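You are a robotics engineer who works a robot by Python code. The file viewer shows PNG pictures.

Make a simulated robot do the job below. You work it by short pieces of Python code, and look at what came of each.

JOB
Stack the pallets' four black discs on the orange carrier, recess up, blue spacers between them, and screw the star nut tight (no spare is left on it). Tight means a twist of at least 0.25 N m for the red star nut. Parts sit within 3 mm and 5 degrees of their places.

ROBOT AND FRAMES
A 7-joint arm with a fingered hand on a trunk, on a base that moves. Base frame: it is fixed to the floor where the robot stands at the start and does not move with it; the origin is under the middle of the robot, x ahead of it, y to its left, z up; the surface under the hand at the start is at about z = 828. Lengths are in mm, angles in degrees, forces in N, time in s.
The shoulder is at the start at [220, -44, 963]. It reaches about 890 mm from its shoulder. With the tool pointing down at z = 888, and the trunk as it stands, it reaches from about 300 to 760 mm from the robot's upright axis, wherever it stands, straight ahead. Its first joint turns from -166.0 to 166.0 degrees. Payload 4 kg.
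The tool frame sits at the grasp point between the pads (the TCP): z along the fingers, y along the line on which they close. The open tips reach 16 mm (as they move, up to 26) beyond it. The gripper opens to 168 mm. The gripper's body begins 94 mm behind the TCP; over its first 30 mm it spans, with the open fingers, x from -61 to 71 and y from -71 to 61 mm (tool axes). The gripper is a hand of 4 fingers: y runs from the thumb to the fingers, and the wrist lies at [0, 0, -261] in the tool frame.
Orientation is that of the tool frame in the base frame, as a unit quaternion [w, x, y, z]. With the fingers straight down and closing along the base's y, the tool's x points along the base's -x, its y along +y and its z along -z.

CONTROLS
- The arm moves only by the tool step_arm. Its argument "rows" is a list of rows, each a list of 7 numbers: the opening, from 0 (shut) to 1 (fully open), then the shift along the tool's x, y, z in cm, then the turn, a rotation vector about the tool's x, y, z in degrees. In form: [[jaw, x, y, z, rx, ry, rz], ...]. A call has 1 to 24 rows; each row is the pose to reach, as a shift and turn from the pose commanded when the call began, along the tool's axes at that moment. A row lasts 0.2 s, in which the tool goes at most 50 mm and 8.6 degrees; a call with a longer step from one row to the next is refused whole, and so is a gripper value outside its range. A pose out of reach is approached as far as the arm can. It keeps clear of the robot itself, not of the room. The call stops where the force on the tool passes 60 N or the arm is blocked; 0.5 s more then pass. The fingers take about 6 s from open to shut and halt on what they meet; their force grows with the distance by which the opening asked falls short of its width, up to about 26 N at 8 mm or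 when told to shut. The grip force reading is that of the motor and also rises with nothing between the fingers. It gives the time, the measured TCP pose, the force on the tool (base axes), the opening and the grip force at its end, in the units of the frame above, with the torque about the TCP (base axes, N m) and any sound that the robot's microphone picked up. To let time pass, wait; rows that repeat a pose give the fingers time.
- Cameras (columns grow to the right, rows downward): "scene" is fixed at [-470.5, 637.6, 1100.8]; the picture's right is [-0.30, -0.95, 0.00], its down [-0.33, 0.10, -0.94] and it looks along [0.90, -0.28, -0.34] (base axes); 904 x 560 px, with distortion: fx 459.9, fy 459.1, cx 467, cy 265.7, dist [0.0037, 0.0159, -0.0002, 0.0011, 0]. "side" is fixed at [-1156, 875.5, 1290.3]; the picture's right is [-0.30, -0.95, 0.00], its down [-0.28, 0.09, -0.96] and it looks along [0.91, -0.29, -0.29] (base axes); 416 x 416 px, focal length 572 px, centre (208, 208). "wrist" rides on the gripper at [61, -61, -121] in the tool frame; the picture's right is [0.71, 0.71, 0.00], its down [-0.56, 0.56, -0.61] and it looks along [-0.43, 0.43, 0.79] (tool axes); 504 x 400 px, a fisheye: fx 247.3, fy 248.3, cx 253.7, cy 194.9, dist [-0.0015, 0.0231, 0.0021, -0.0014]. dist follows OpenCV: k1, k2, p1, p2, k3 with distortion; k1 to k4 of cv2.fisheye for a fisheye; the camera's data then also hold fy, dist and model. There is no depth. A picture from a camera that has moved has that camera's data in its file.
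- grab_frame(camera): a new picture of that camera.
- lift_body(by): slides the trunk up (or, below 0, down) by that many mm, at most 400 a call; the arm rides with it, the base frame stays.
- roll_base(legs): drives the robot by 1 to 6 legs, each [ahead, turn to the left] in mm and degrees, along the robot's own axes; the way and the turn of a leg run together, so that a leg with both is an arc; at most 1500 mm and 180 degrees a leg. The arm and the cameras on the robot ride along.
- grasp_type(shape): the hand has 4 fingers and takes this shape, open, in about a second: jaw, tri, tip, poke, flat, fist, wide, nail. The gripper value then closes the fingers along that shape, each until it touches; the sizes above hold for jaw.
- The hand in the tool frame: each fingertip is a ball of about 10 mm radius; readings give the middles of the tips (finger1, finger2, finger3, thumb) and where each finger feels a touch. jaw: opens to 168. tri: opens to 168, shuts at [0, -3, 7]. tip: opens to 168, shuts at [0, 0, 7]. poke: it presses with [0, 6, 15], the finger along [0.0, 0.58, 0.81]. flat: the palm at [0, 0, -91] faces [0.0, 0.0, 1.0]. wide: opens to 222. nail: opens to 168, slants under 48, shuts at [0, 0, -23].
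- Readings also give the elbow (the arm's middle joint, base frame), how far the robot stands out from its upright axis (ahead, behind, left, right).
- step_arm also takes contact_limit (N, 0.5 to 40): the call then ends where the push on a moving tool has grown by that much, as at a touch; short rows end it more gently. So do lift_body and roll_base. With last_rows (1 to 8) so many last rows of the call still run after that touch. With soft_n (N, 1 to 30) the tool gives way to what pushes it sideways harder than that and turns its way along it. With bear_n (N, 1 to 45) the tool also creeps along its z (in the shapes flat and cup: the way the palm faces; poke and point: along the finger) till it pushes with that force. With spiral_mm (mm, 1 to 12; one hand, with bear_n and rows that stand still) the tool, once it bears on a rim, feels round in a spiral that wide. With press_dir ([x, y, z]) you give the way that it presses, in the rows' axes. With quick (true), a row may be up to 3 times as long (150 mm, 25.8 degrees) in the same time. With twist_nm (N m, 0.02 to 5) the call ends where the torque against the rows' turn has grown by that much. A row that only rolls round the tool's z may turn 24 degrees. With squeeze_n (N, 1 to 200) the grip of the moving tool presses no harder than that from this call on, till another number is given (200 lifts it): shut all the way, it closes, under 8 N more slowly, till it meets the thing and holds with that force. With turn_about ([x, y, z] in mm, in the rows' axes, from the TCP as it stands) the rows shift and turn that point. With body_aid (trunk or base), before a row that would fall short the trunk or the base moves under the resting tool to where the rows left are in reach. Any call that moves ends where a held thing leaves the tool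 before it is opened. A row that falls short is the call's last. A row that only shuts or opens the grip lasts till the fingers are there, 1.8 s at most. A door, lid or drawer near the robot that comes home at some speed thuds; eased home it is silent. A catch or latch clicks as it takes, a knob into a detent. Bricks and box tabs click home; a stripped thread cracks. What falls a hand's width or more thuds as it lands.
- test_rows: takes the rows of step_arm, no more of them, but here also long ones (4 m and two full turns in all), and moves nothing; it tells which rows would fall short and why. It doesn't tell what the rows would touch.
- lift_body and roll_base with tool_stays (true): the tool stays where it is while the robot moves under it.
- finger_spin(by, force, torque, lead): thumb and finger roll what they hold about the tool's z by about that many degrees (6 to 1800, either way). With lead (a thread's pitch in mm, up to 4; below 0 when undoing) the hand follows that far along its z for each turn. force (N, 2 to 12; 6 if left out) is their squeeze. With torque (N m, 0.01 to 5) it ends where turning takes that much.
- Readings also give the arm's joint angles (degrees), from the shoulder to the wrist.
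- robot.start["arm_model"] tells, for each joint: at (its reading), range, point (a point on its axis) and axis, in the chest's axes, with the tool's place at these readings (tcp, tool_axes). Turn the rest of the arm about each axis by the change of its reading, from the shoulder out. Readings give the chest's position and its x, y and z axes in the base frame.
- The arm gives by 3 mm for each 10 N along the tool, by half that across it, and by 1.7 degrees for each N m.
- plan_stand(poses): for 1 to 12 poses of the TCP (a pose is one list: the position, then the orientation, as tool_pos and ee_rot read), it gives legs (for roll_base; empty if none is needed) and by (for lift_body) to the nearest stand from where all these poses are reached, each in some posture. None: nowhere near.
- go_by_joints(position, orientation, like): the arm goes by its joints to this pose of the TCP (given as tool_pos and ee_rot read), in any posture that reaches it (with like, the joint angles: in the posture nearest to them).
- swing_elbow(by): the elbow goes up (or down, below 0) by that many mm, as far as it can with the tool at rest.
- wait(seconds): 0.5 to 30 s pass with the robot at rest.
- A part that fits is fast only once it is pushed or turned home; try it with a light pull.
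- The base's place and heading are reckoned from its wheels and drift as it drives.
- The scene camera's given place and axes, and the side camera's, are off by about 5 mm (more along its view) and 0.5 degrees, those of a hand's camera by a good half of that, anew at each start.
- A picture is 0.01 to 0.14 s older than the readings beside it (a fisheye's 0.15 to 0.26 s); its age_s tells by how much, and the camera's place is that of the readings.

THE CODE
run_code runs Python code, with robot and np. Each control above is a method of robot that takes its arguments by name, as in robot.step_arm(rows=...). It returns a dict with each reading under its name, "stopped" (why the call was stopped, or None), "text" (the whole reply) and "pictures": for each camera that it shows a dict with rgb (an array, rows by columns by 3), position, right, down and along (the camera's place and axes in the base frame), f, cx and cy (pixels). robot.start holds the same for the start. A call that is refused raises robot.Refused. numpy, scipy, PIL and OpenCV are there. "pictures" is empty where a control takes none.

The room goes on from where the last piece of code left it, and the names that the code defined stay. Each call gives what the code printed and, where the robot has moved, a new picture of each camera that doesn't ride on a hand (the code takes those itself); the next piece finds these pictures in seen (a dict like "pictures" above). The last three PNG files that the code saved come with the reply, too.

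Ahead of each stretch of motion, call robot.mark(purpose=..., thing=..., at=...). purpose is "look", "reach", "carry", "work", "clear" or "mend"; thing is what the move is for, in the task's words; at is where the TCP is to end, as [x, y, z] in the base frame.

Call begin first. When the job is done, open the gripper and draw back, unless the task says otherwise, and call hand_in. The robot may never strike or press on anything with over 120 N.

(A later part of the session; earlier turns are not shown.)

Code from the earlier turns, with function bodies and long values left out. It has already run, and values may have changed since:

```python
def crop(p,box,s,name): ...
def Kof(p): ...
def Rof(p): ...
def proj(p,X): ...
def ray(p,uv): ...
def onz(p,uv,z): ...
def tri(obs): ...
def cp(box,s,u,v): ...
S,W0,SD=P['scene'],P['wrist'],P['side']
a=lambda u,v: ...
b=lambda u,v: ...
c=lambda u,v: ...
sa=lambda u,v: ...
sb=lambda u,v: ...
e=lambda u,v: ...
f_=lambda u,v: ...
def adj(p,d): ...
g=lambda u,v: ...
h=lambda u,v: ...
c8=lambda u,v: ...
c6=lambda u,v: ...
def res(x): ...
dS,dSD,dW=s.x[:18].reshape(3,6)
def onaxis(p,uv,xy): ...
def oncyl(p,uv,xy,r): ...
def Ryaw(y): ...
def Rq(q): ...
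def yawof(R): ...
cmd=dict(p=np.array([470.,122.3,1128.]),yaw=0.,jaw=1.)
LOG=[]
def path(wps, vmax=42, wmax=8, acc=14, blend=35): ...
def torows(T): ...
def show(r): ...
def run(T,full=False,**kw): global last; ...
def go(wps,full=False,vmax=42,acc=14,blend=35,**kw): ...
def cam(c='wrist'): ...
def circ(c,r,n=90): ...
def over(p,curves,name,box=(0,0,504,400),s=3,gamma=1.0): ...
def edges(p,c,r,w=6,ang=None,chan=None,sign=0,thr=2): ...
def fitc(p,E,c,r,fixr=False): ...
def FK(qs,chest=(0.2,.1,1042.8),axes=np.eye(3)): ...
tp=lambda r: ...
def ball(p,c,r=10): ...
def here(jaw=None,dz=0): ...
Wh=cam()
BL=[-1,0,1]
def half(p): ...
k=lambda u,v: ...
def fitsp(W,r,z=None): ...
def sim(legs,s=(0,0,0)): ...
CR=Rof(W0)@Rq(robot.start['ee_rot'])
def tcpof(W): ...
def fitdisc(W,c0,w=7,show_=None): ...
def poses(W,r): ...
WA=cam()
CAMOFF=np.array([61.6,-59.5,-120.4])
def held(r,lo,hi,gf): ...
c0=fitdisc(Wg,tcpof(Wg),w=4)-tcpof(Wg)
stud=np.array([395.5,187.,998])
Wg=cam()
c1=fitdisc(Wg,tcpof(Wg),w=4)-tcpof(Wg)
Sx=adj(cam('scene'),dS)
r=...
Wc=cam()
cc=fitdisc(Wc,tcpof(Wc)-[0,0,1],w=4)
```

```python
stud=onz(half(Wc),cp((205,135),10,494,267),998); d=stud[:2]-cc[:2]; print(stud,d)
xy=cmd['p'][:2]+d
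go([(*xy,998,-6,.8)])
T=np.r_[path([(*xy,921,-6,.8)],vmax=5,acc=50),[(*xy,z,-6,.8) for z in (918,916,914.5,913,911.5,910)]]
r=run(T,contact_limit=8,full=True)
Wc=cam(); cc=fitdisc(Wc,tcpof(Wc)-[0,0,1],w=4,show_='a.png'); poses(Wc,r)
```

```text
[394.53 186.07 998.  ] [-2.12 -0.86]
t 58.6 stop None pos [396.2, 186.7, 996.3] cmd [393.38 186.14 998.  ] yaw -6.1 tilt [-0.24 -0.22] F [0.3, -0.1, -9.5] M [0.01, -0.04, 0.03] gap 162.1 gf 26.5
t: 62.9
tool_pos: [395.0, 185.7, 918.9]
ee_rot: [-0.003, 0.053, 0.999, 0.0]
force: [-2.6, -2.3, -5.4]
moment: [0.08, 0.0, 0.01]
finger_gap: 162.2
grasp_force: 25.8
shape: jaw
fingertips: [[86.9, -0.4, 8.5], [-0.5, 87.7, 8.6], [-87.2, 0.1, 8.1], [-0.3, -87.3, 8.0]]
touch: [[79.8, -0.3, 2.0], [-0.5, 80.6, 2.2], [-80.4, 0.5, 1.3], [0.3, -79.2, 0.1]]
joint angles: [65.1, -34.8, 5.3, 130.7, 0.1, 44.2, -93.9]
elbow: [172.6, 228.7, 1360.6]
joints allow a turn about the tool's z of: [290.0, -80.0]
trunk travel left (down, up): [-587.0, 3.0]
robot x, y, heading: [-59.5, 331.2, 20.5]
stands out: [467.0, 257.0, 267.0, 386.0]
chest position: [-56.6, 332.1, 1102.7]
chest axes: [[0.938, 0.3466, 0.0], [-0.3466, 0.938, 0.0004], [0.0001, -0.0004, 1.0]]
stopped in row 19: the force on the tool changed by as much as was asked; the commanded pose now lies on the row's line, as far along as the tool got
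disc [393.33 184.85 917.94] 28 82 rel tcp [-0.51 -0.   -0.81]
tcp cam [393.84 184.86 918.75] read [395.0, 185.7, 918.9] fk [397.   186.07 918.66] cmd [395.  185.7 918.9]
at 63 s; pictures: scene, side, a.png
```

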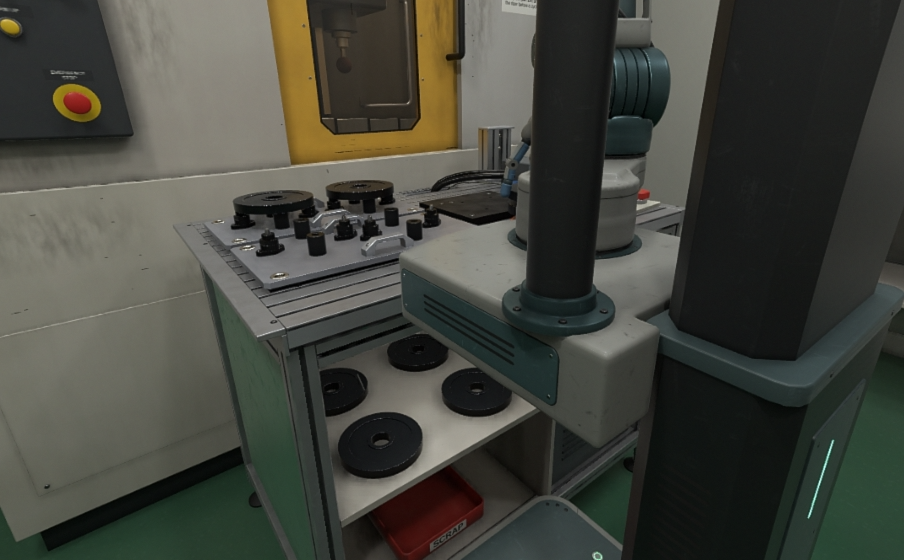

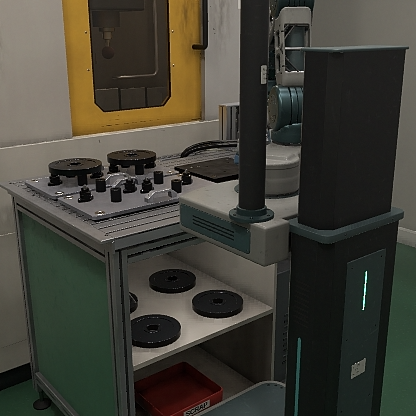

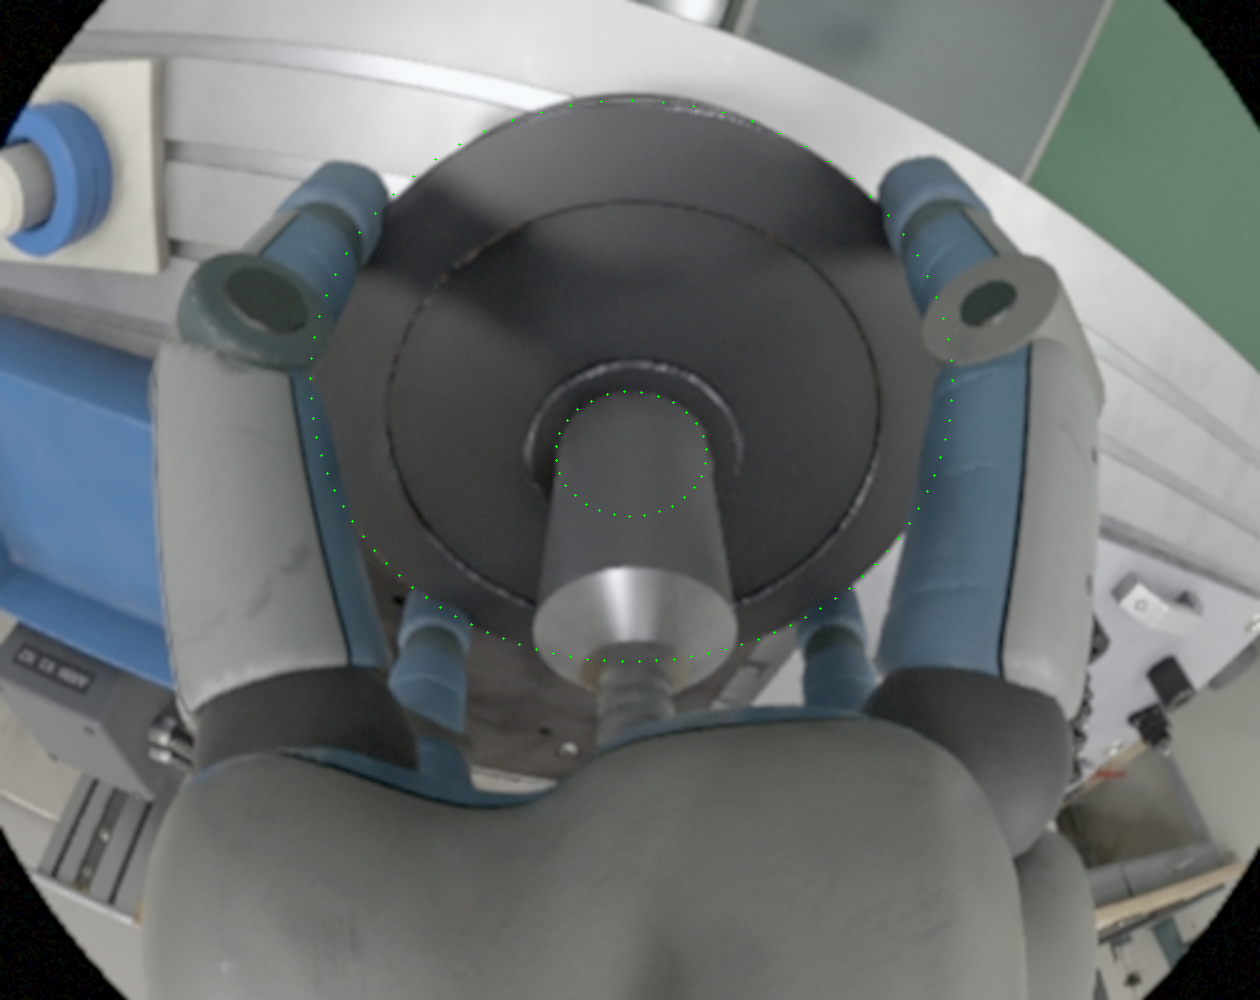

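```python
xy=cmd['p'][:2]+[-.7,-.6]
r=run([(*xy,z,cmd['yaw'],.8) for z in np.arange(918,910,-1.)],contact_limit=8,full=True)
Wc=cam(); cc=fitdisc(Wc,tcpof(Wc)-[0,0,1],w=4); poses(Wc,r)
```

```text
t: 64.4
tool_pos: [395.0, 185.5, 918.8]
ee_rot: [-0.003, 0.054, 0.999, 0.003]
force: [0.1, -0.1, -6.4]
moment: [0.07, 0.0, 0.0]
finger_gap: 162.2
grasp_force: 25.9
shape: jaw
fingertips: [[86.9, -0.4, 8.5], [-0.5, 87.7, 8.6], [-87.2, 0.1, 8.1], [0.8, -86.7, 6.8]]
touch: [[79.9, 0.1, 2.3], [-0.3, 79.5, 1.7], [-79.1, -0.5, 0.6], [0.2, -78.4, 1.4]]
joint angles: [65.2, -34.6, 5.4, 130.7, -0.3, 44.3, -94.0]
elbow: [172.6, 228.7, 1360.6]
joints allow a turn about the tool's z of: [290.0, -80.0]
trunk travel left (down, up): [-587.0, 3.0]
robot x, y, heading: [-59.5, 331.2, 20.5]
stands out: [467.0, 257.0, 267.0, 386.0]
chest position: [-56.5, 332.3, 1102.6]
chest axes: [[0.938, 0.3467, -0.0002], [-0.3467, 0.938, 0.0003], [0.0003, -0.0002, 1.0]]
stopped in row 5: the force on the tool changed by as much as was asked; the commanded pose now lies on the row's line, as far along as the tool got
disc [393.57 184.63 918.21] 33 77 rel tcp [-0.58  0.39 -0.8 ]
tcp cam [394.16 184.24 919.01] read [395.0, 185.5, 918.8] fk [396.19 186.53 918.02] cmd [395.  185.5 918.8]
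at 64 s; pictures: scene, side
```

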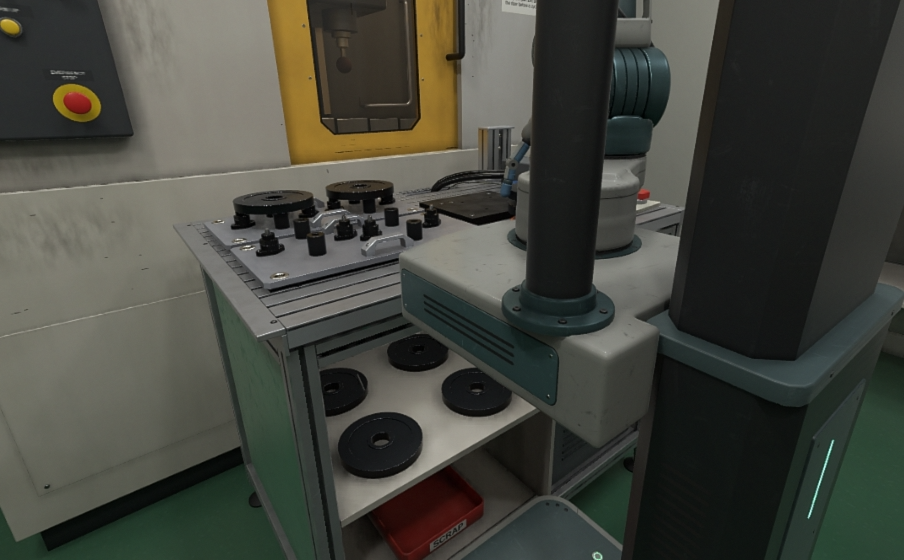

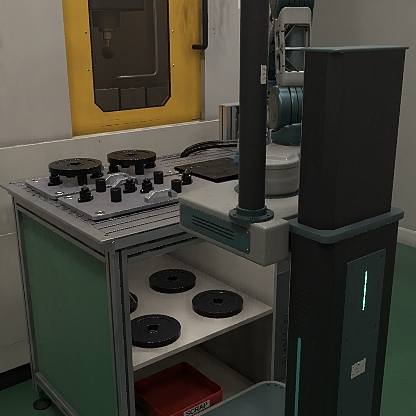

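```python
robot.mark(purpose='clear',thing='second black disc',at=[395,185.5,1030])
r=run([here(1.0)])
Wc=cam(); cc=fitdisc(Wc,tcpof(Wc)-[0,0,1],w=4); poses(Wc,r)
robot.mark(purpose='reach',thing='second blue spacer',at=[467,-43,865])
r=go([(395,185.5,1040,-7,.8),(460,-20,1025,-22,.5),(467,-43,905,-25,.44)],blend=45,vmax=36,full=True)
Ws=cam(); poses(Ws,r)
def fitsp2(W,c0,name=None):
    Wx=half(W); az=yawof(Rof(W).T@CR)+225; c0=np.array(c0,float)
    for w in (6,3):
        E=edges(Wx,c0,28.7,w=w,chan=BL,sign=-1,ang=az+np.arange(80,281,4),thr=4); x,ni,nt=fitc(Wx,E,c0,28.7); c0[:2]=x[:2]
    print('spacer',c0,'r',x[2],ni,nt,'rel tcp',c0-tcpof(W))
    if name: over(Wx,[circ(c0,28.7,50),circ(c0,18.2,40),circ(c0-[0,0,12],28.7,50)],name,box=(180,70,330,220),gamma=.8,s=7)
    return c0
cs=fitsp2(Ws,[467,-43,861.5],'a.png')
over(Ws,[],'b.png',gamma=.7,s=2.5)
```

```text
t 65.1 stop None pos [395.0, 185.4, 918.7] cmd [395.  185.5 918.8] yaw -6.1 tilt [-0.33  0.25] F [-0.3, -1.0, -0.2] M [0.02, -0.03, -0.01] gap 165.8 gf 0.1
disc [393.67 185.1  918.04] 39 75 rel tcp [-0.55  0.99 -0.94]
tcp cam [394.22 184.11 918.98] read [395.0, 185.4, 918.7] fk [396.74 186.09 918.38] cmd [395.  185.5 918.8]
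t: 68.5
tool_pos: [465.9, -43.3, 903.9]
ee_rot: [-0.003, 0.215, 0.977, -0.001]
force: [-0.1, -0.6, -0.1]
moment: [0.04, -0.01, 0.0]
finger_gap: 74.6
grasp_force: 0.0
shape: jaw
fingertips: [[45.0, 0.0, 7.1], [-0.1, 46.6, 6.0], [-45.5, 0.1, 6.3], [0.2, -46.6, 5.7]]
joint angles: [70.6, -14.0, 38.1, 84.2, 0.5, 58.0, -102.0]
elbow: [258.3, 112.4, 1287.7]
joints allow a turn about the tool's z of: [290.0, -70.0]
trunk travel left (down, up): [-587.0, 3.0]
robot x, y, heading: [-59.5, 331.2, 20.5]
stands out: [433.0, 257.0, 267.0, 604.0]
chest position: [-56.7, 332.4, 1102.7]
chest axes: [[0.938, 0.3465, -0.0001], [-0.3465, 0.938, 0.0002], [0.0001, -0.0001, 1.0]]
tcp cam [464.02 -44.8  903.8 ] read [465.9, -43.3, 903.9] fk [467.08 -42.65 903.45] cmd [467. -43. 905.]
spacer [461.6  -45.25 861.5 ] r 28.199025554832293 51 51 rel tcp [ -2.43  -0.45 -42.3 ]
at 69 s; pictures: scene, side, a.png, b.png
```

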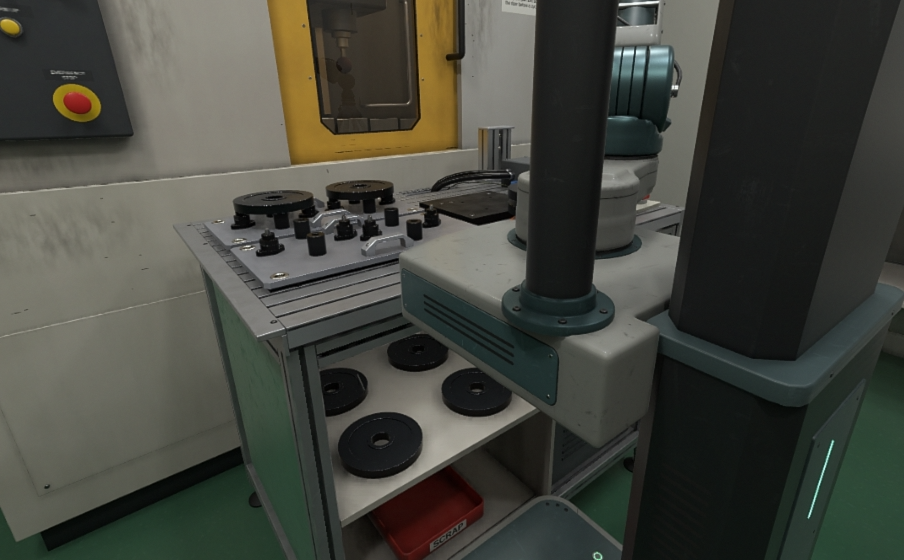

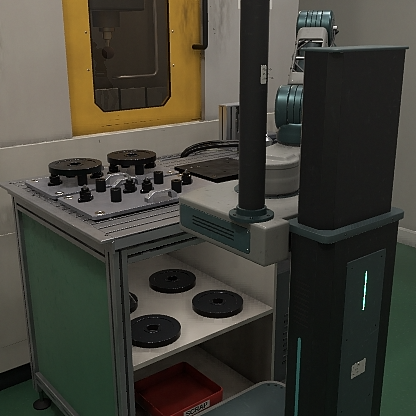

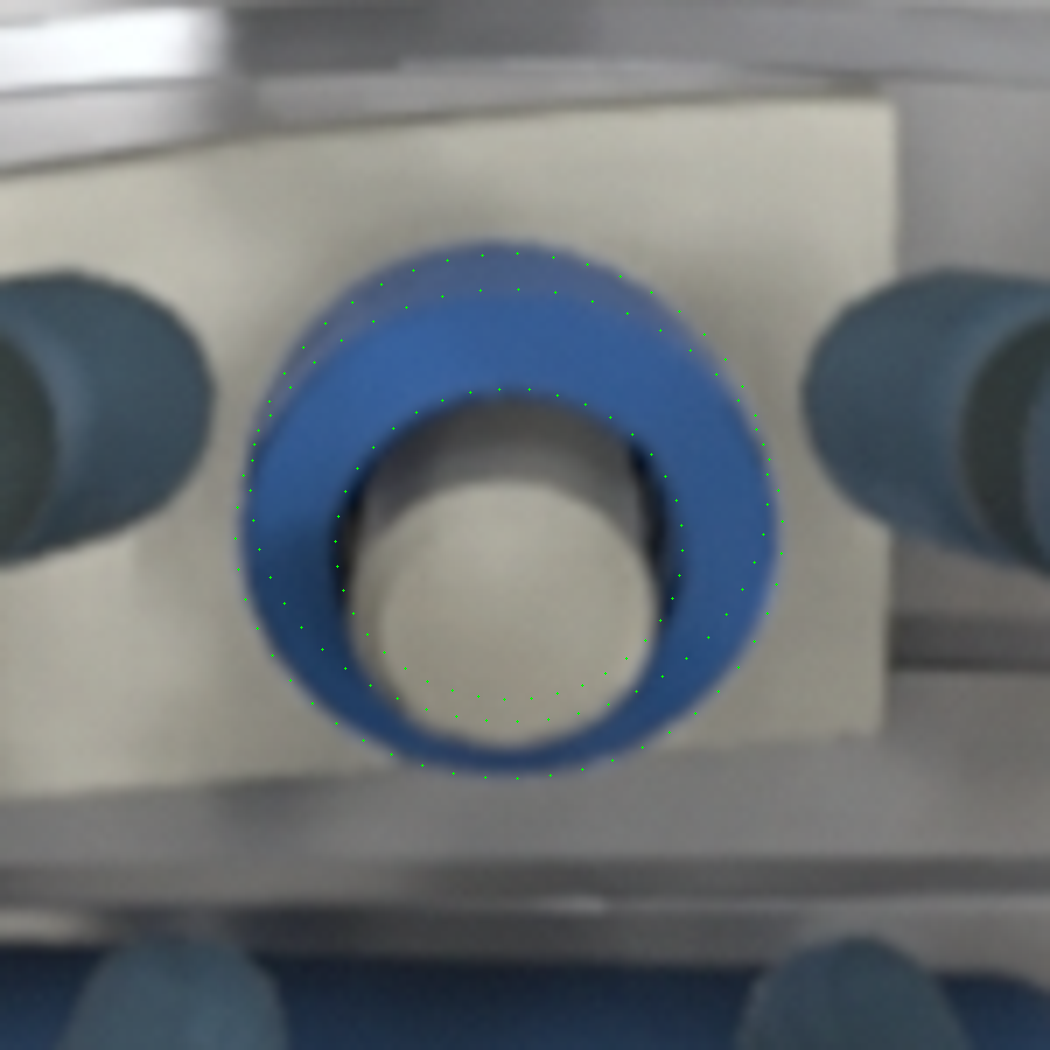

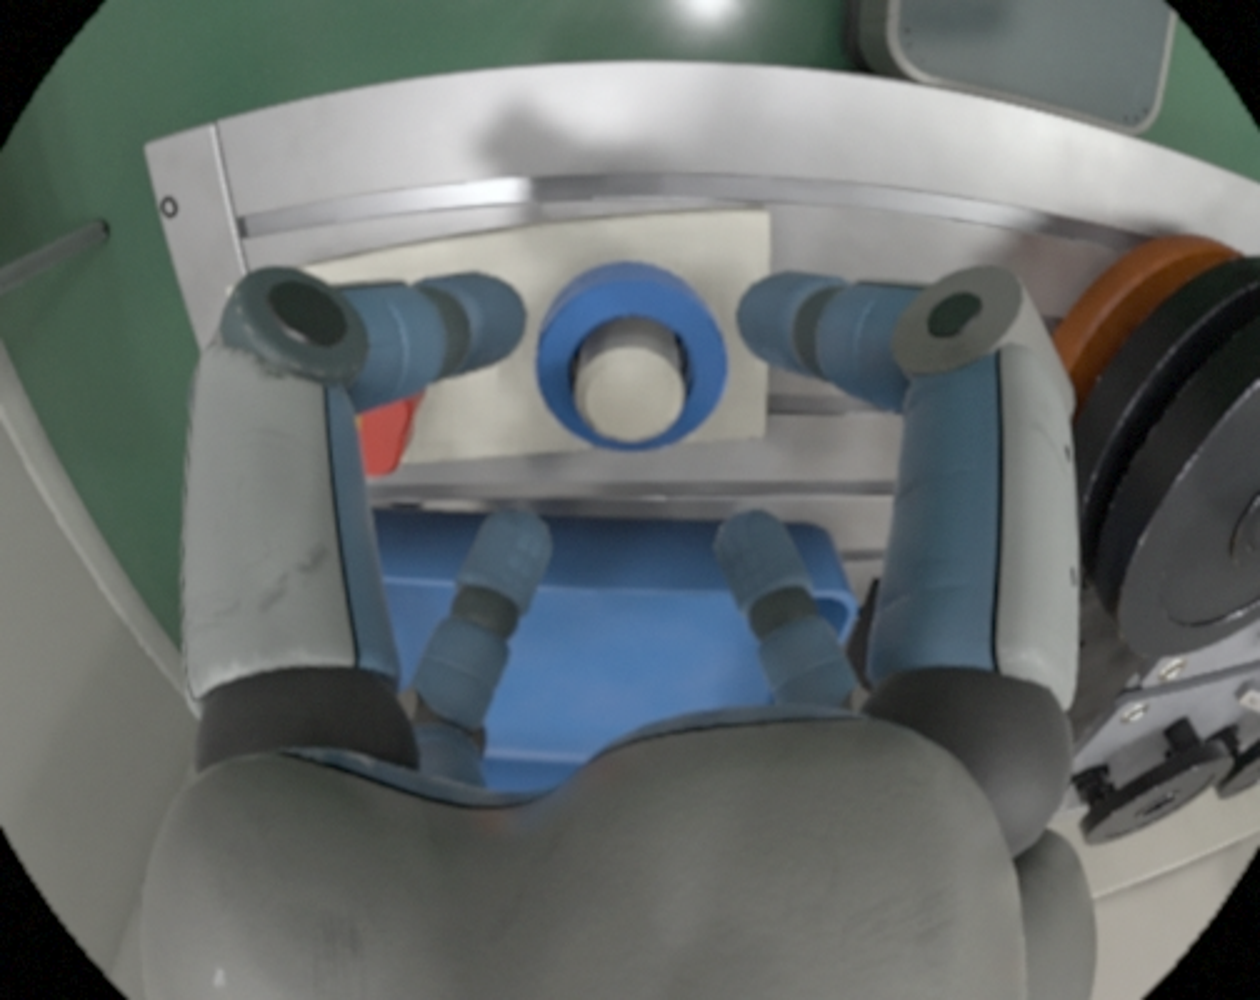

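```python
xy=cmd['p'][:2]+[-1.9,-.3]
r=go([(*xy,865,-25,.44)],acc=8)
r=run([here(.2)],squeeze_n=8); print(r.get('touch'),r['fingertips'])
Wq=cam(); fitsp2(Wq,tcpof(Wq)-[0,0,2.5]); poses(Wq,r)
assert held(r,48,58,6) and max(t[2] for t in r['touch'])<9.5
robot.mark(purpose='carry',thing='second blue spacer',at=[395,185.5,933])
r=go([here(dz=45)],acc=8)
Wsl2=cam(); cs=fitsp2(Wsl2,tcpof(Wsl2)-[0,0,2.5])
over(Wsl2,[],'b.png',box=(130,70,380,250),gamma=.8,s=4)
```

```text
t 69.8 stop None pos [466.6, -41.5, 865.3] cmd [465.1 -43.3 865. ] yaw -24.7 tilt [-0.27 -0.17] F [-0.2, 0.1, 0.7] M [0.02, -0.03, 0.03] gap 74.6 gf 0.0
t 70.9 stop None pos [466.5, -41.4, 865.4] cmd [465.1 -43.3 865. ] yaw -24.7 tilt [-0.3  -0.29] F [0.5, -0.1, -0.4] M [-0.03, -0.01, -0.01] gap 53.5 gf 8.7
[[27.7, 0.8, 6.9], [-0.1, 28.3, 6.8], [-28.0, 0.5, 6.8], [0.0, -28.0, 5.4]] [[35.2, -0.1, 6.5], [-0.1, 35.2, 5.8], [-35.0, -0.2, 6.7], [0.0, -35.3, 6.1]]
spacer [463.46 -41.91 863.8 ] r 28.208739969995545 39 51 rel tcp [-1.79  0.08 -2.5 ]
tcp cam [465.25 -41.98 866.3 ] read [466.5, -41.4, 865.4] fk [467.61 -40.69 865.97] cmd [465.1 -43.3 865. ]
t 72.3 stop None pos [466.7, -42.1, 911.0] cmd [465.1 -43.3 910. ] yaw -24.7 tilt [-0.3  -0.29] F [-0.1, 0.7, 0.0] M [0.0, 0.01, 0.01] gap 53.6 gf 7.5
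spacer [463.22 -43.23 906.47] r 28.43244198310723 45 51 rel tcp [-1.53  0.2  -2.5 ]
at 72 s; pictures: scene, side, b.png
```

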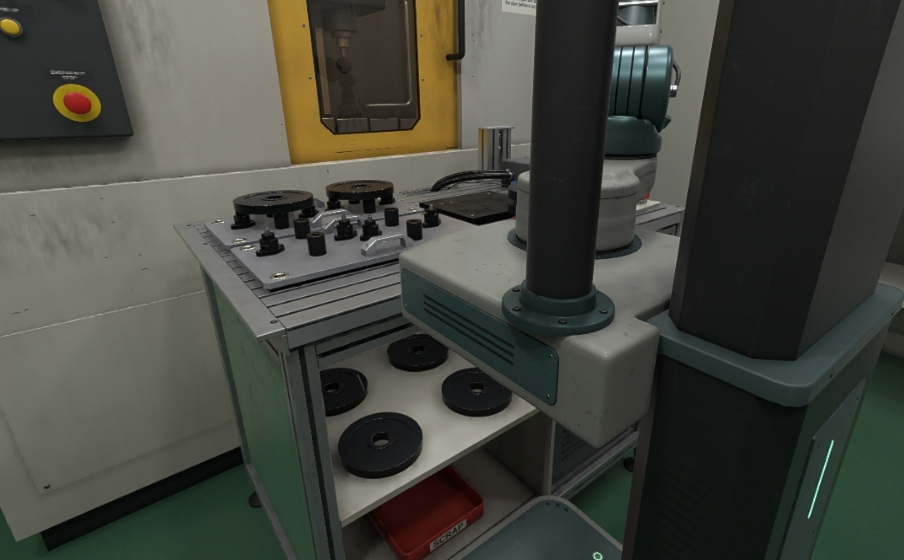

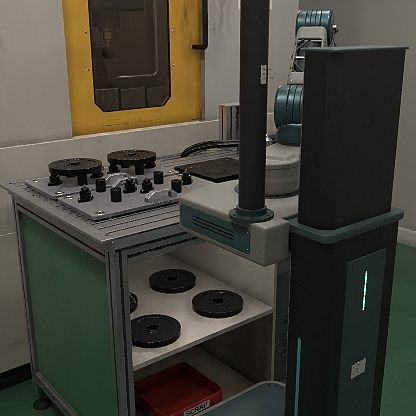

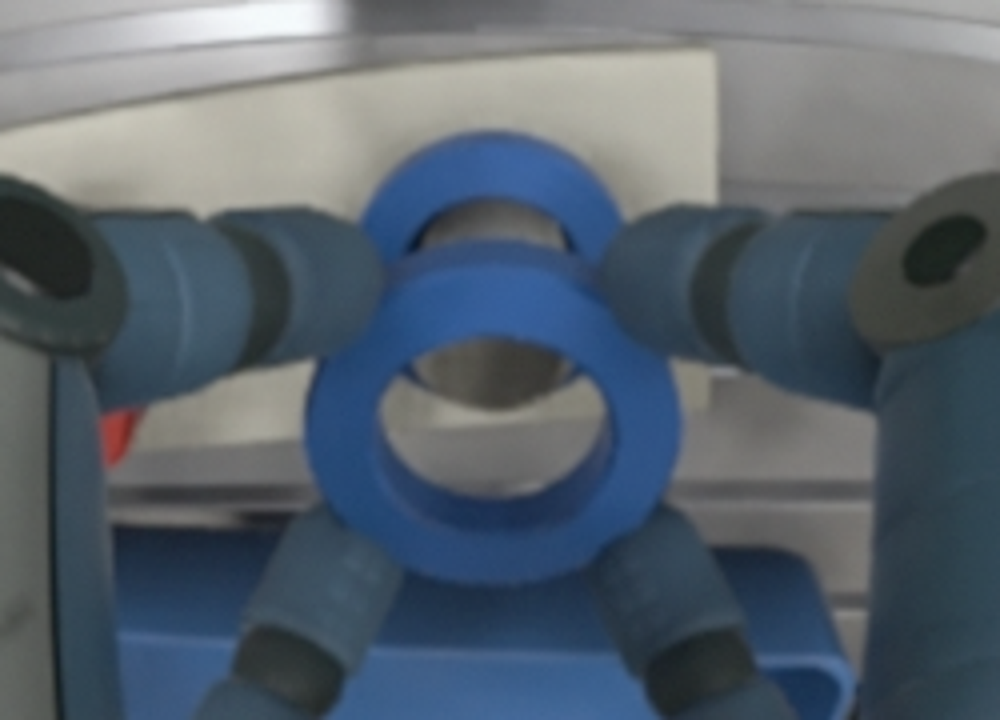

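```python
r=go([(455,0,1035,-20,.2),(394.3,185,1040,-6,.2),(394.3,185,1001,-6,.2)],blend=45,acc=12)
Wp=cam(); poses(Wp,r); cs=fitsp2(Wp,tcpof(Wp)-[0,0,4.5])
over(half(Wp),[circ([*cs[:2],998],5,20),circ([*cs[:2],970],17,40),circ(cs,28.7,40)],'b.png',box=(190,110,320,230),gamma=.7,s=9)
c2=fitdisc(Wp,[394,185,917.5],w=4)
```

```text
t 75.1 stop None pos [395.9, 187.2, 998.9] cmd [ 394.3  185.  1001. ] yaw -5.7 tilt [0.01 0.11] F [-0.5, 0.5, -0.3] M [0.01, -0.01, -0.02] gap 53.6 gf 8.1
tcp cam [ 394.63  186.83 1000.17] read [395.9, 187.2, 998.9] fk [396.82 188.23 998.48] cmd [ 394.3  185.  1001. ]
spacer [394.27 187.4  995.67] r 29.220160297214466 43 51 rel tcp [-0.36  0.57 -4.5 ]
disc [393.77 184.37 916.37] 55 73 rel tcp [ -0.86  -2.46 -83.81]
at 75 s; pictures: scene, side, b.png
```

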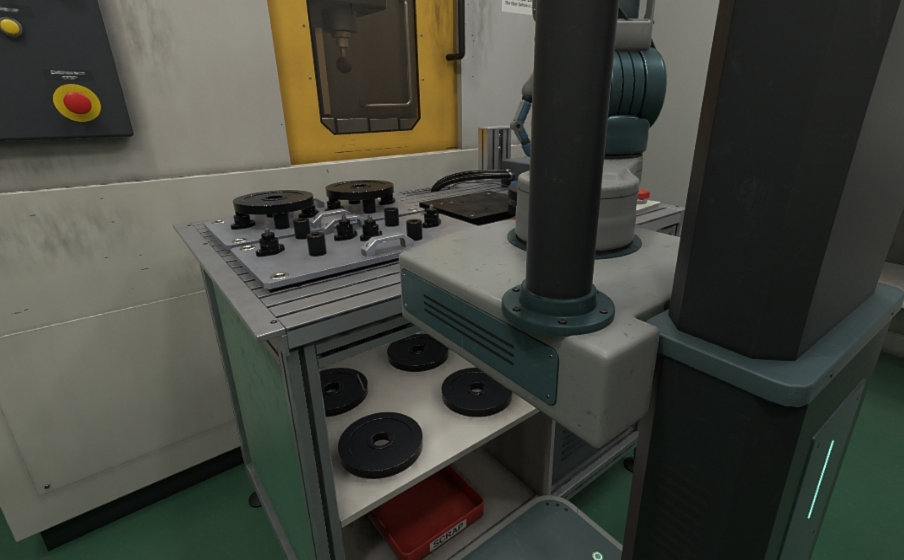

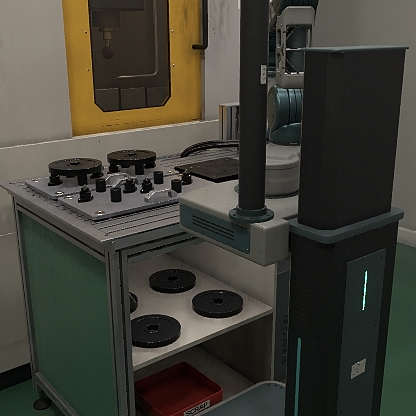

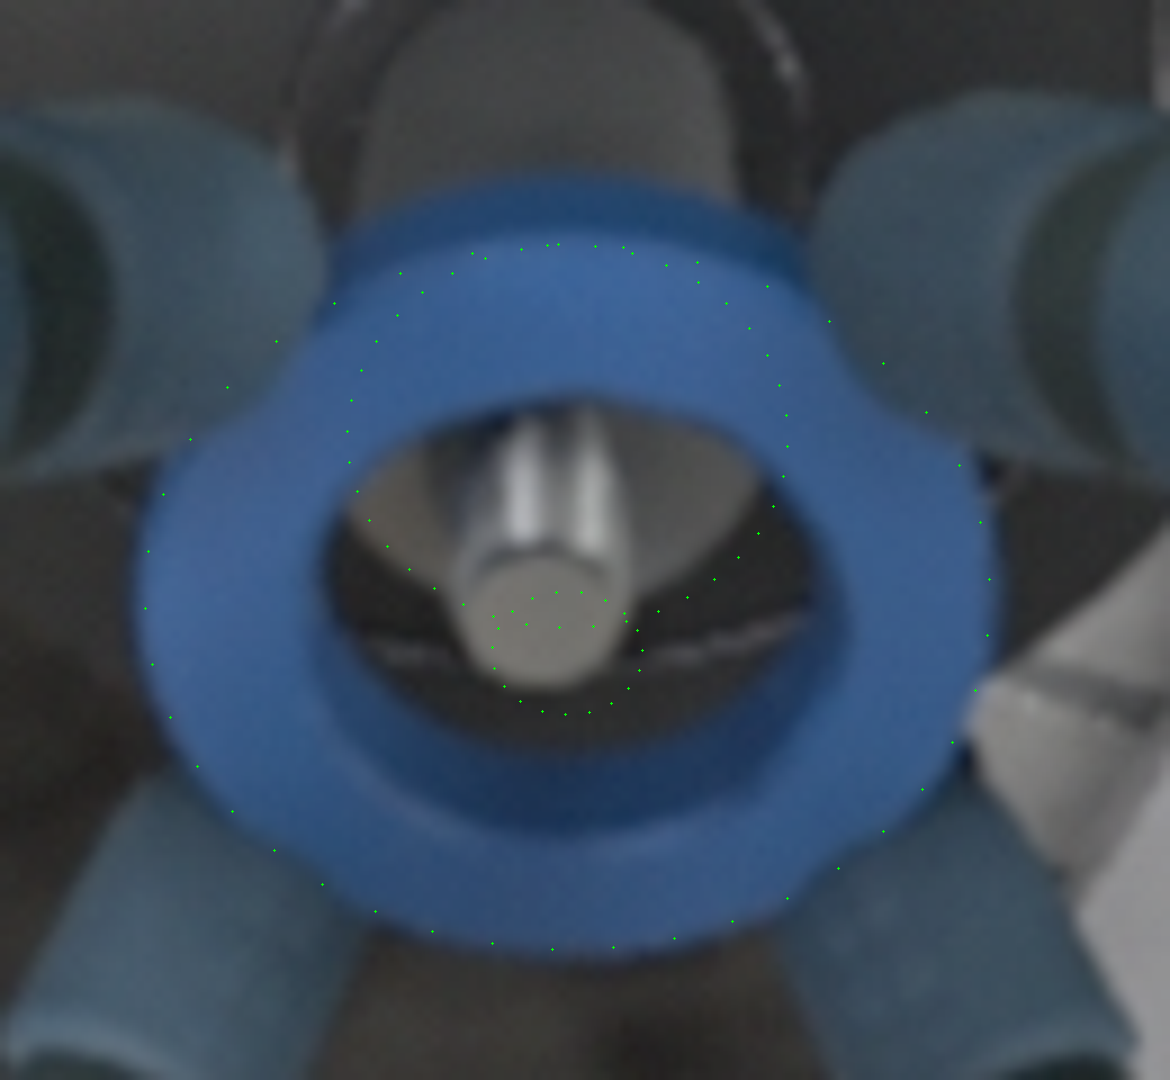

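```python
s_=onz(half(Wp),cp((190,110),9,542,620),997.3); cs=fitsp2(Wp,tcpof(Wp)-[0,0,3.5]); d=s_[:2]-cs[:2]; print(s_,d)
xy=cmd['p'][:2]+d; xy2=cmd['p'][:2]+d*.8
T=np.r_[path([(*xy,991,-6,.2),(*xy2,940,-6,.2)],vmax=5,acc=50,blend=3),[(*xy2,z,-6,.2) for z in (937.5,936,934.5,933,931.5,930)]]
r=run(T,contact_limit=4,full=True)
Wc=cam(); poses(Wc,r); fitsp2(Wc,tcpof(Wc)-[0,0,3.5]); fitdisc(Wc,[394,185,917.5],w=4)
over(Wc,[],'b.png',box=(130,70,380,300),gamma=.6,s=4)
```

```text
spacer [393.71 186.94 996.67] r 28.998516698831327 43 51 rel tcp [-0.92  0.12 -3.5 ]
[393.58 184.71 997.3 ] [-0.13 -2.23]
t: 76.6
tool_pos: [395.6, 184.6, 985.8]
ee_rot: [-0.001, 0.05, 0.999, 0.001]
force: [-2.3, 1.5, 0.2]
moment: [0.03, 0.03, 0.03]
finger_gap: 53.6
grasp_force: 7.9
shape: jaw
fingertips: [[34.6, 0.0, 5.9], [-0.1, 35.2, 5.8], [-35.0, -0.2, 6.7], [0.0, -35.3, 6.1]]
touch: [[28.1, -0.2, 6.4], [-0.3, 28.6, 5.8], [-28.1, 0.1, 6.4], [-0.5, -27.7, 5.7]]
joint angles: [63.9, -32.6, -3.5, 125.2, -0.1, 58.4, -95.1]
elbow: [139.7, 231.9, 1367.8]
joints allow a turn about the tool's z of: [290.0, -80.0]
trunk travel left (down, up): [-587.0, 3.0]
robot x, y, heading: [-59.5, 331.2, 20.5]
stands out: [452.0, 257.0, 267.0, 373.0]
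chest position: [-56.7, 332.5, 1102.7]
chest axes: [[0.938, 0.3465, -0.0001], [-0.3465, 0.938, 0.0001], [0.0001, 0.0, 1.0]]
stopped in row 5: the force on the tool changed by as much as was asked; the commanded pose now lies on the row's line, as far along as the tool got
tcp cam [393.25 183.84 985.64] read [395.6, 184.6, 985.8] fk [396.64 185.16 986.  ] cmd [395.6 184.6 985.8]
spacer [392.34 184.04 982.14] r 29.076824347519576 44 51 rel tcp [-0.91  0.2  -3.5 ]
disc [393.25 185.25 916.12] 49 69 rel tcp [  0.     1.41 -69.52]
at 77 s; pictures: scene, side, b.png
```

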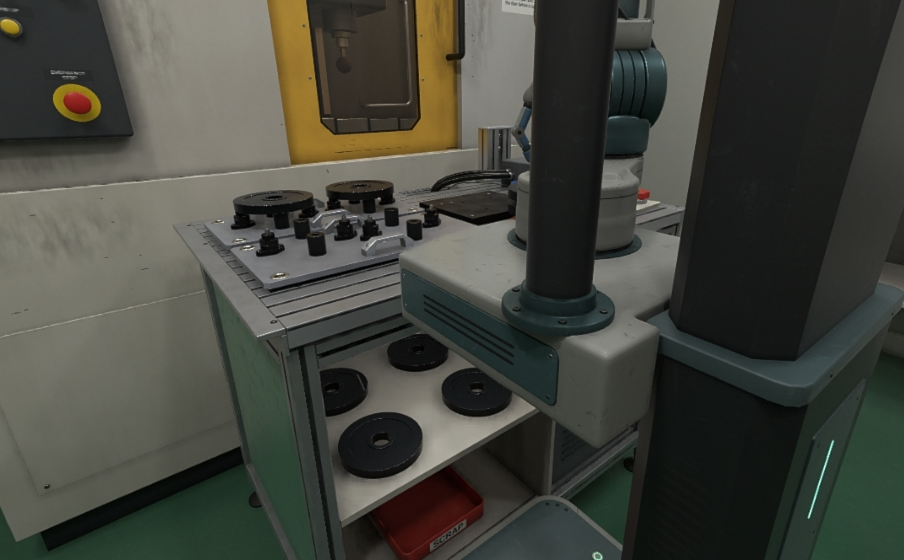

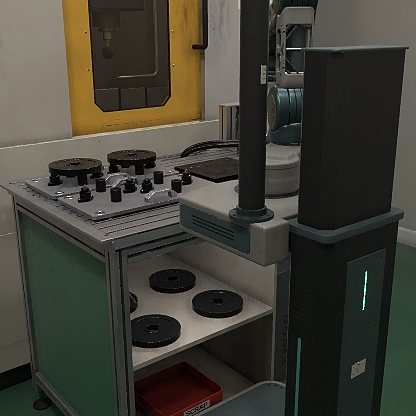

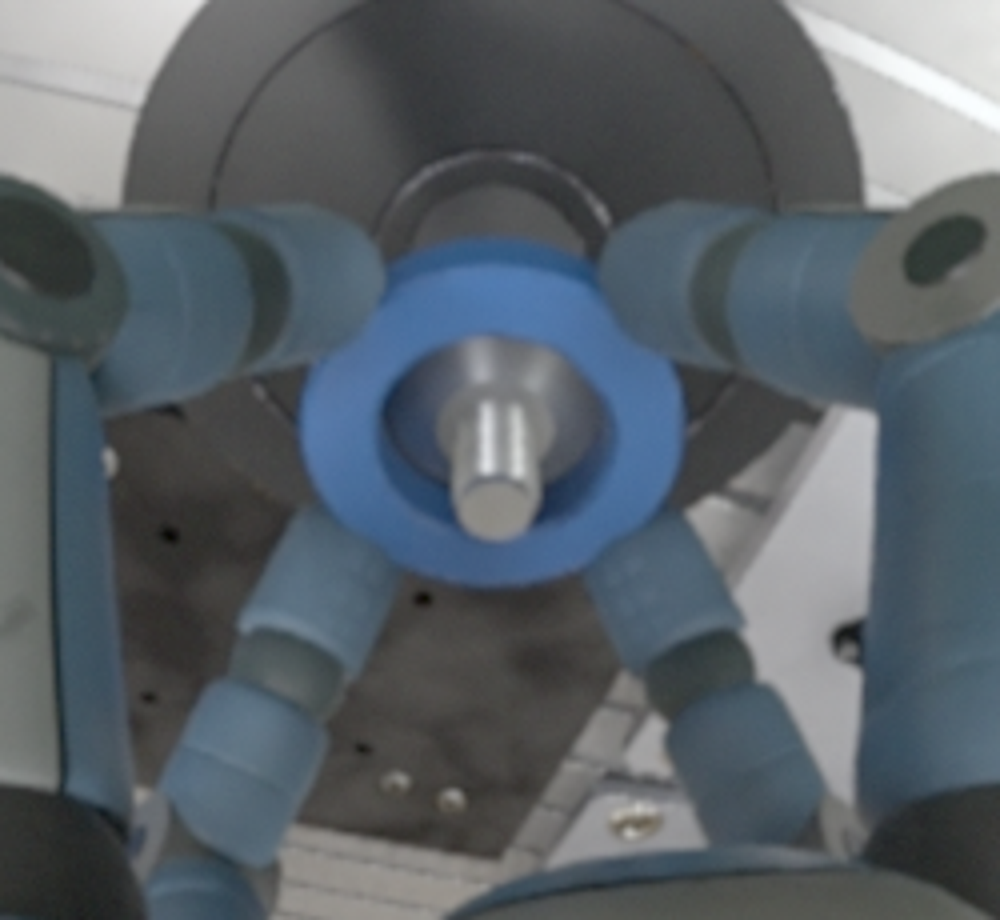

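```python
cmd['p'][:2]=[395.3,184.0]
def run(T,full=False,**kw):
    global last
    T=np.array(T,float)
    for i in range(0,len(T),24):
        C=T[i:i+24]; r=robot.step_arm(rows=torows(C),**kw); last=r; LOG.append(r)
        if r['stopped']:
            k=np.linalg.norm(C[:,:3]-r['tool_pos'],axis=1).argmin()
            p=np.array(r['tool_pos'])
            if np.linalg.norm(C[k,:2]-p[:2])<4: p[:2]=C[k,:2]
            cmd.update(p=p,jaw=C[-1,4]); y=yawof(Rq(r['ee_rot']))
            if np.ptp(np.r_[C[:,3],cmd['yaw']])>.5: cmd['yaw']=y+360*round((cmd['yaw']-y)/360)
            print(r['text']) if full else show(r)
            return r
        cmd.update(p=C[-1,:3].copy(),yaw=C[-1,3],jaw=C[-1,4])
    print(r['text']) if full else show(r)
    return r
xy=cmd['p'][:2]+[-.6,.8]; yw=cmd['yaw']
T=np.r_[[(*xy,984.5,yw,.2),(*xy,982,yw,.2)],[(*xy,z,yw,.2) for z in (978,973,968,963,958,953,948,943,939,936.5,935,933.5,932,930.5,929)]]
r=run(T,contact_limit=6,full=True)
Wc=cam(); poses(Wc,r); fitsp2(Wc,tcpof(Wc)-[0,0,3.5]); fitdisc(Wc,[394,185,917.5],w=4)
over(Wc,[],'b.png',box=(130,70,380,300),gamma=.6,s=4)
```

```text
t: 80.7
tool_pos: [393.8, 185.1, 934.5]
ee_rot: [0.0, 0.05, 0.999, 0.001]
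force: [1.2, 0.1, 1.2]
moment: [-0.02, -0.01, 0.0]
finger_gap: 53.6
grasp_force: 7.9
shape: jaw
fingertips: [[34.6, 0.0, 5.9], [-0.1, 35.2, 5.8], [-35.0, -0.2, 6.7], [0.0, -35.3, 6.1]]
touch: [[27.9, -0.1, 6.8], [-1.0, 28.0, 6.1], [-28.8, -0.6, 8.7], [0.5, -27.7, 5.4]]
joint angles: [63.8, -32.6, 2.4, 130.7, -0.1, 46.9, -95.2]
elbow: [163.4, 228.9, 1362.0]
joints allow a turn about the tool's z of: [290.0, -80.0]
trunk travel left (down, up): [-587.0, 3.0]
robot x, y, heading: [-59.5, 331.2, 20.5]
stands out: [451.0, 257.0, 267.0, 373.0]
chest position: [-56.8, 332.5, 1102.7]
chest axes: [[0.9381, 0.3464, 0.0], [-0.3464, 0.9381, 0.0], [0.0, 0.0, 1.0]]
stopped in row 17: the force on the tool changed by as much as was asked; the commanded pose now lies on the row's line, as far along as the tool got
tcp cam [392.34 183.86 933.01] read [393.8, 185.1, 934.5] fk [395.5  186.12 933.09] cmd [394.7 184.8 934.5]
spacer [391.48 183.95 929.51] r 29.209450397794097 25 25 rel tcp [-0.86  0.09 -3.5 ]
disc [392.9  185.17 917.28] 35 70 rel tcp [  0.56   1.31 -15.73]
at 81 s; pictures: scene, side, b.png
```

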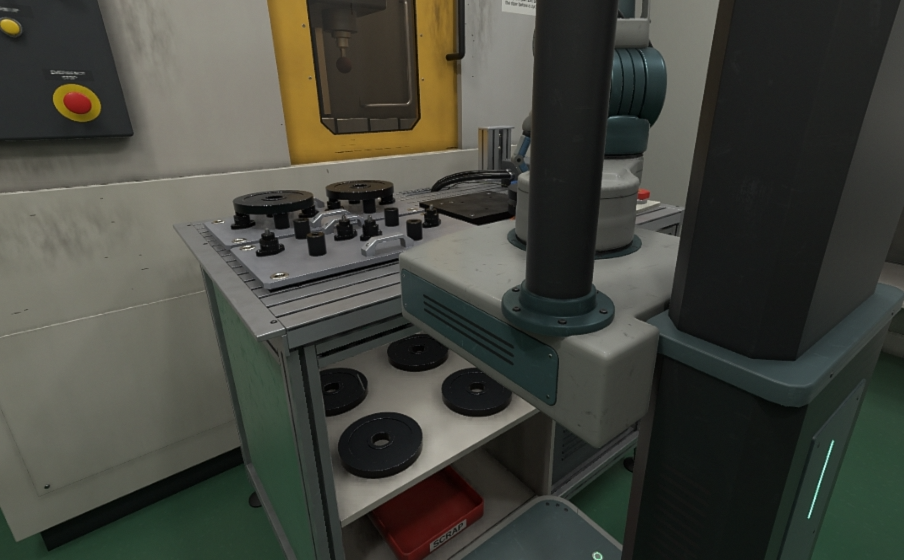

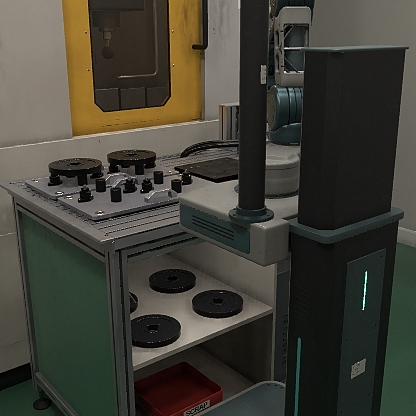

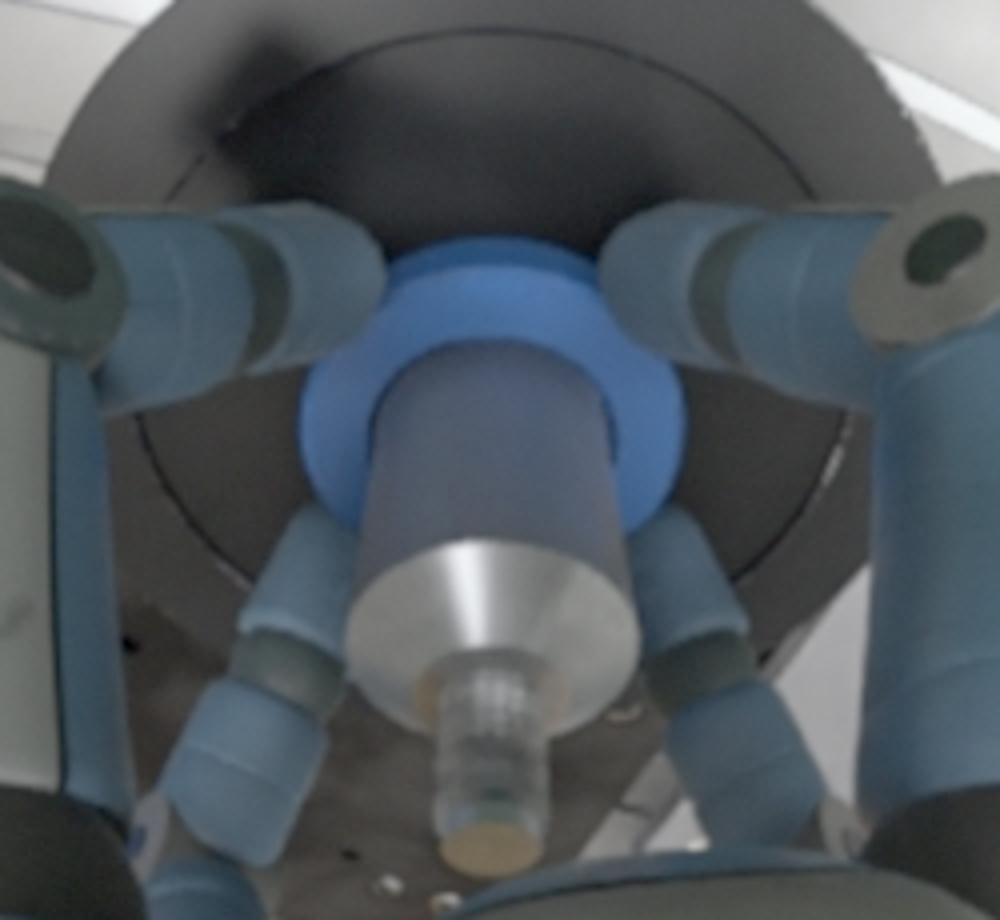

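```python
robot.mark(purpose='clear',thing='second blue spacer',at=[394,185,1030])
run([here(.42)])
robot.mark(purpose='reach',thing='third black disc',at=[657,547,900])
T=path([(394.7,184.8,1045,-6,.6),(560,420,1020,-12,.95),(650,540,965,-15,1),(657,547,928,-15,1)],blend=45,vmax=38)
print(len(T),robot.test_rows(rows=torows(T))['text'])
r=run(T,squeeze_n=200,full=True)
WD=cam(); cD=fitdisc(WD,[657,547,899.5],show_='a.png'); poses(WD,r)
```

```text
t 82.0 stop None pos [393.8, 185.0, 934.4] cmd [394.7 184.8 934.5] yaw -5.7 tilt [0.01 0.11] F [-0.2, 0.3, 1.3] M [0.0, -0.02, 0.03] gap 72.4 gf 0.1
18 every row is in reach
fingertips at the last pose, as now bent (base frame): [[613.0, 558.0, 919.0], [668.0, 589.0, 920.0], [701.0, 534.0, 919.0], [644.0, 503.0, 920.0]]
t: 86.2
tool_pos: [656.1, 545.1, 926.9]
ee_rot: [-0.001, 0.13, 0.991, -0.001]
force: [-0.2, 0.2, -0.1]
moment: [0.02, 0.01, 0.03]
finger_gap: 166.6
grasp_force: 0.1
shape: jaw
fingertips: [[94.1, 0.7, 7.6], [-0.2, 93.8, 6.4], [-92.5, -0.8, 7.2], [0.4, -92.6, 5.9]]
joint angles: [14.6, -14.0, 55.9, 47.7, 0.1, 76.7, -55.5]
elbow: [389.0, 451.1, 1220.5]
joints allow a turn about the tool's z of: [280.0, -160.0]
trunk travel left (down, up): [-587.0, 3.0]
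robot x, y, heading: [-59.5, 331.2, 20.5]
stands out: [835.0, 257.0, 267.0, 267.0]
chest position: [-56.8, 332.5, 1102.8]
chest axes: [[0.9381, 0.3465, 0.0], [-0.3465, 0.9381, 0.0], [0.0, 0.0, 1.0]]
disc [658.18 543.42 899.17] 103 117 rel tcp [  3.62   0.59 -27.51]
tcp cam [654.56 542.84 926.68] read [656.1, 545.1, 926.9] fk [657.06 545.49 927.08] cmd [657. 547. 928.]
at 86 s; pictures: scene, side, a.png
```

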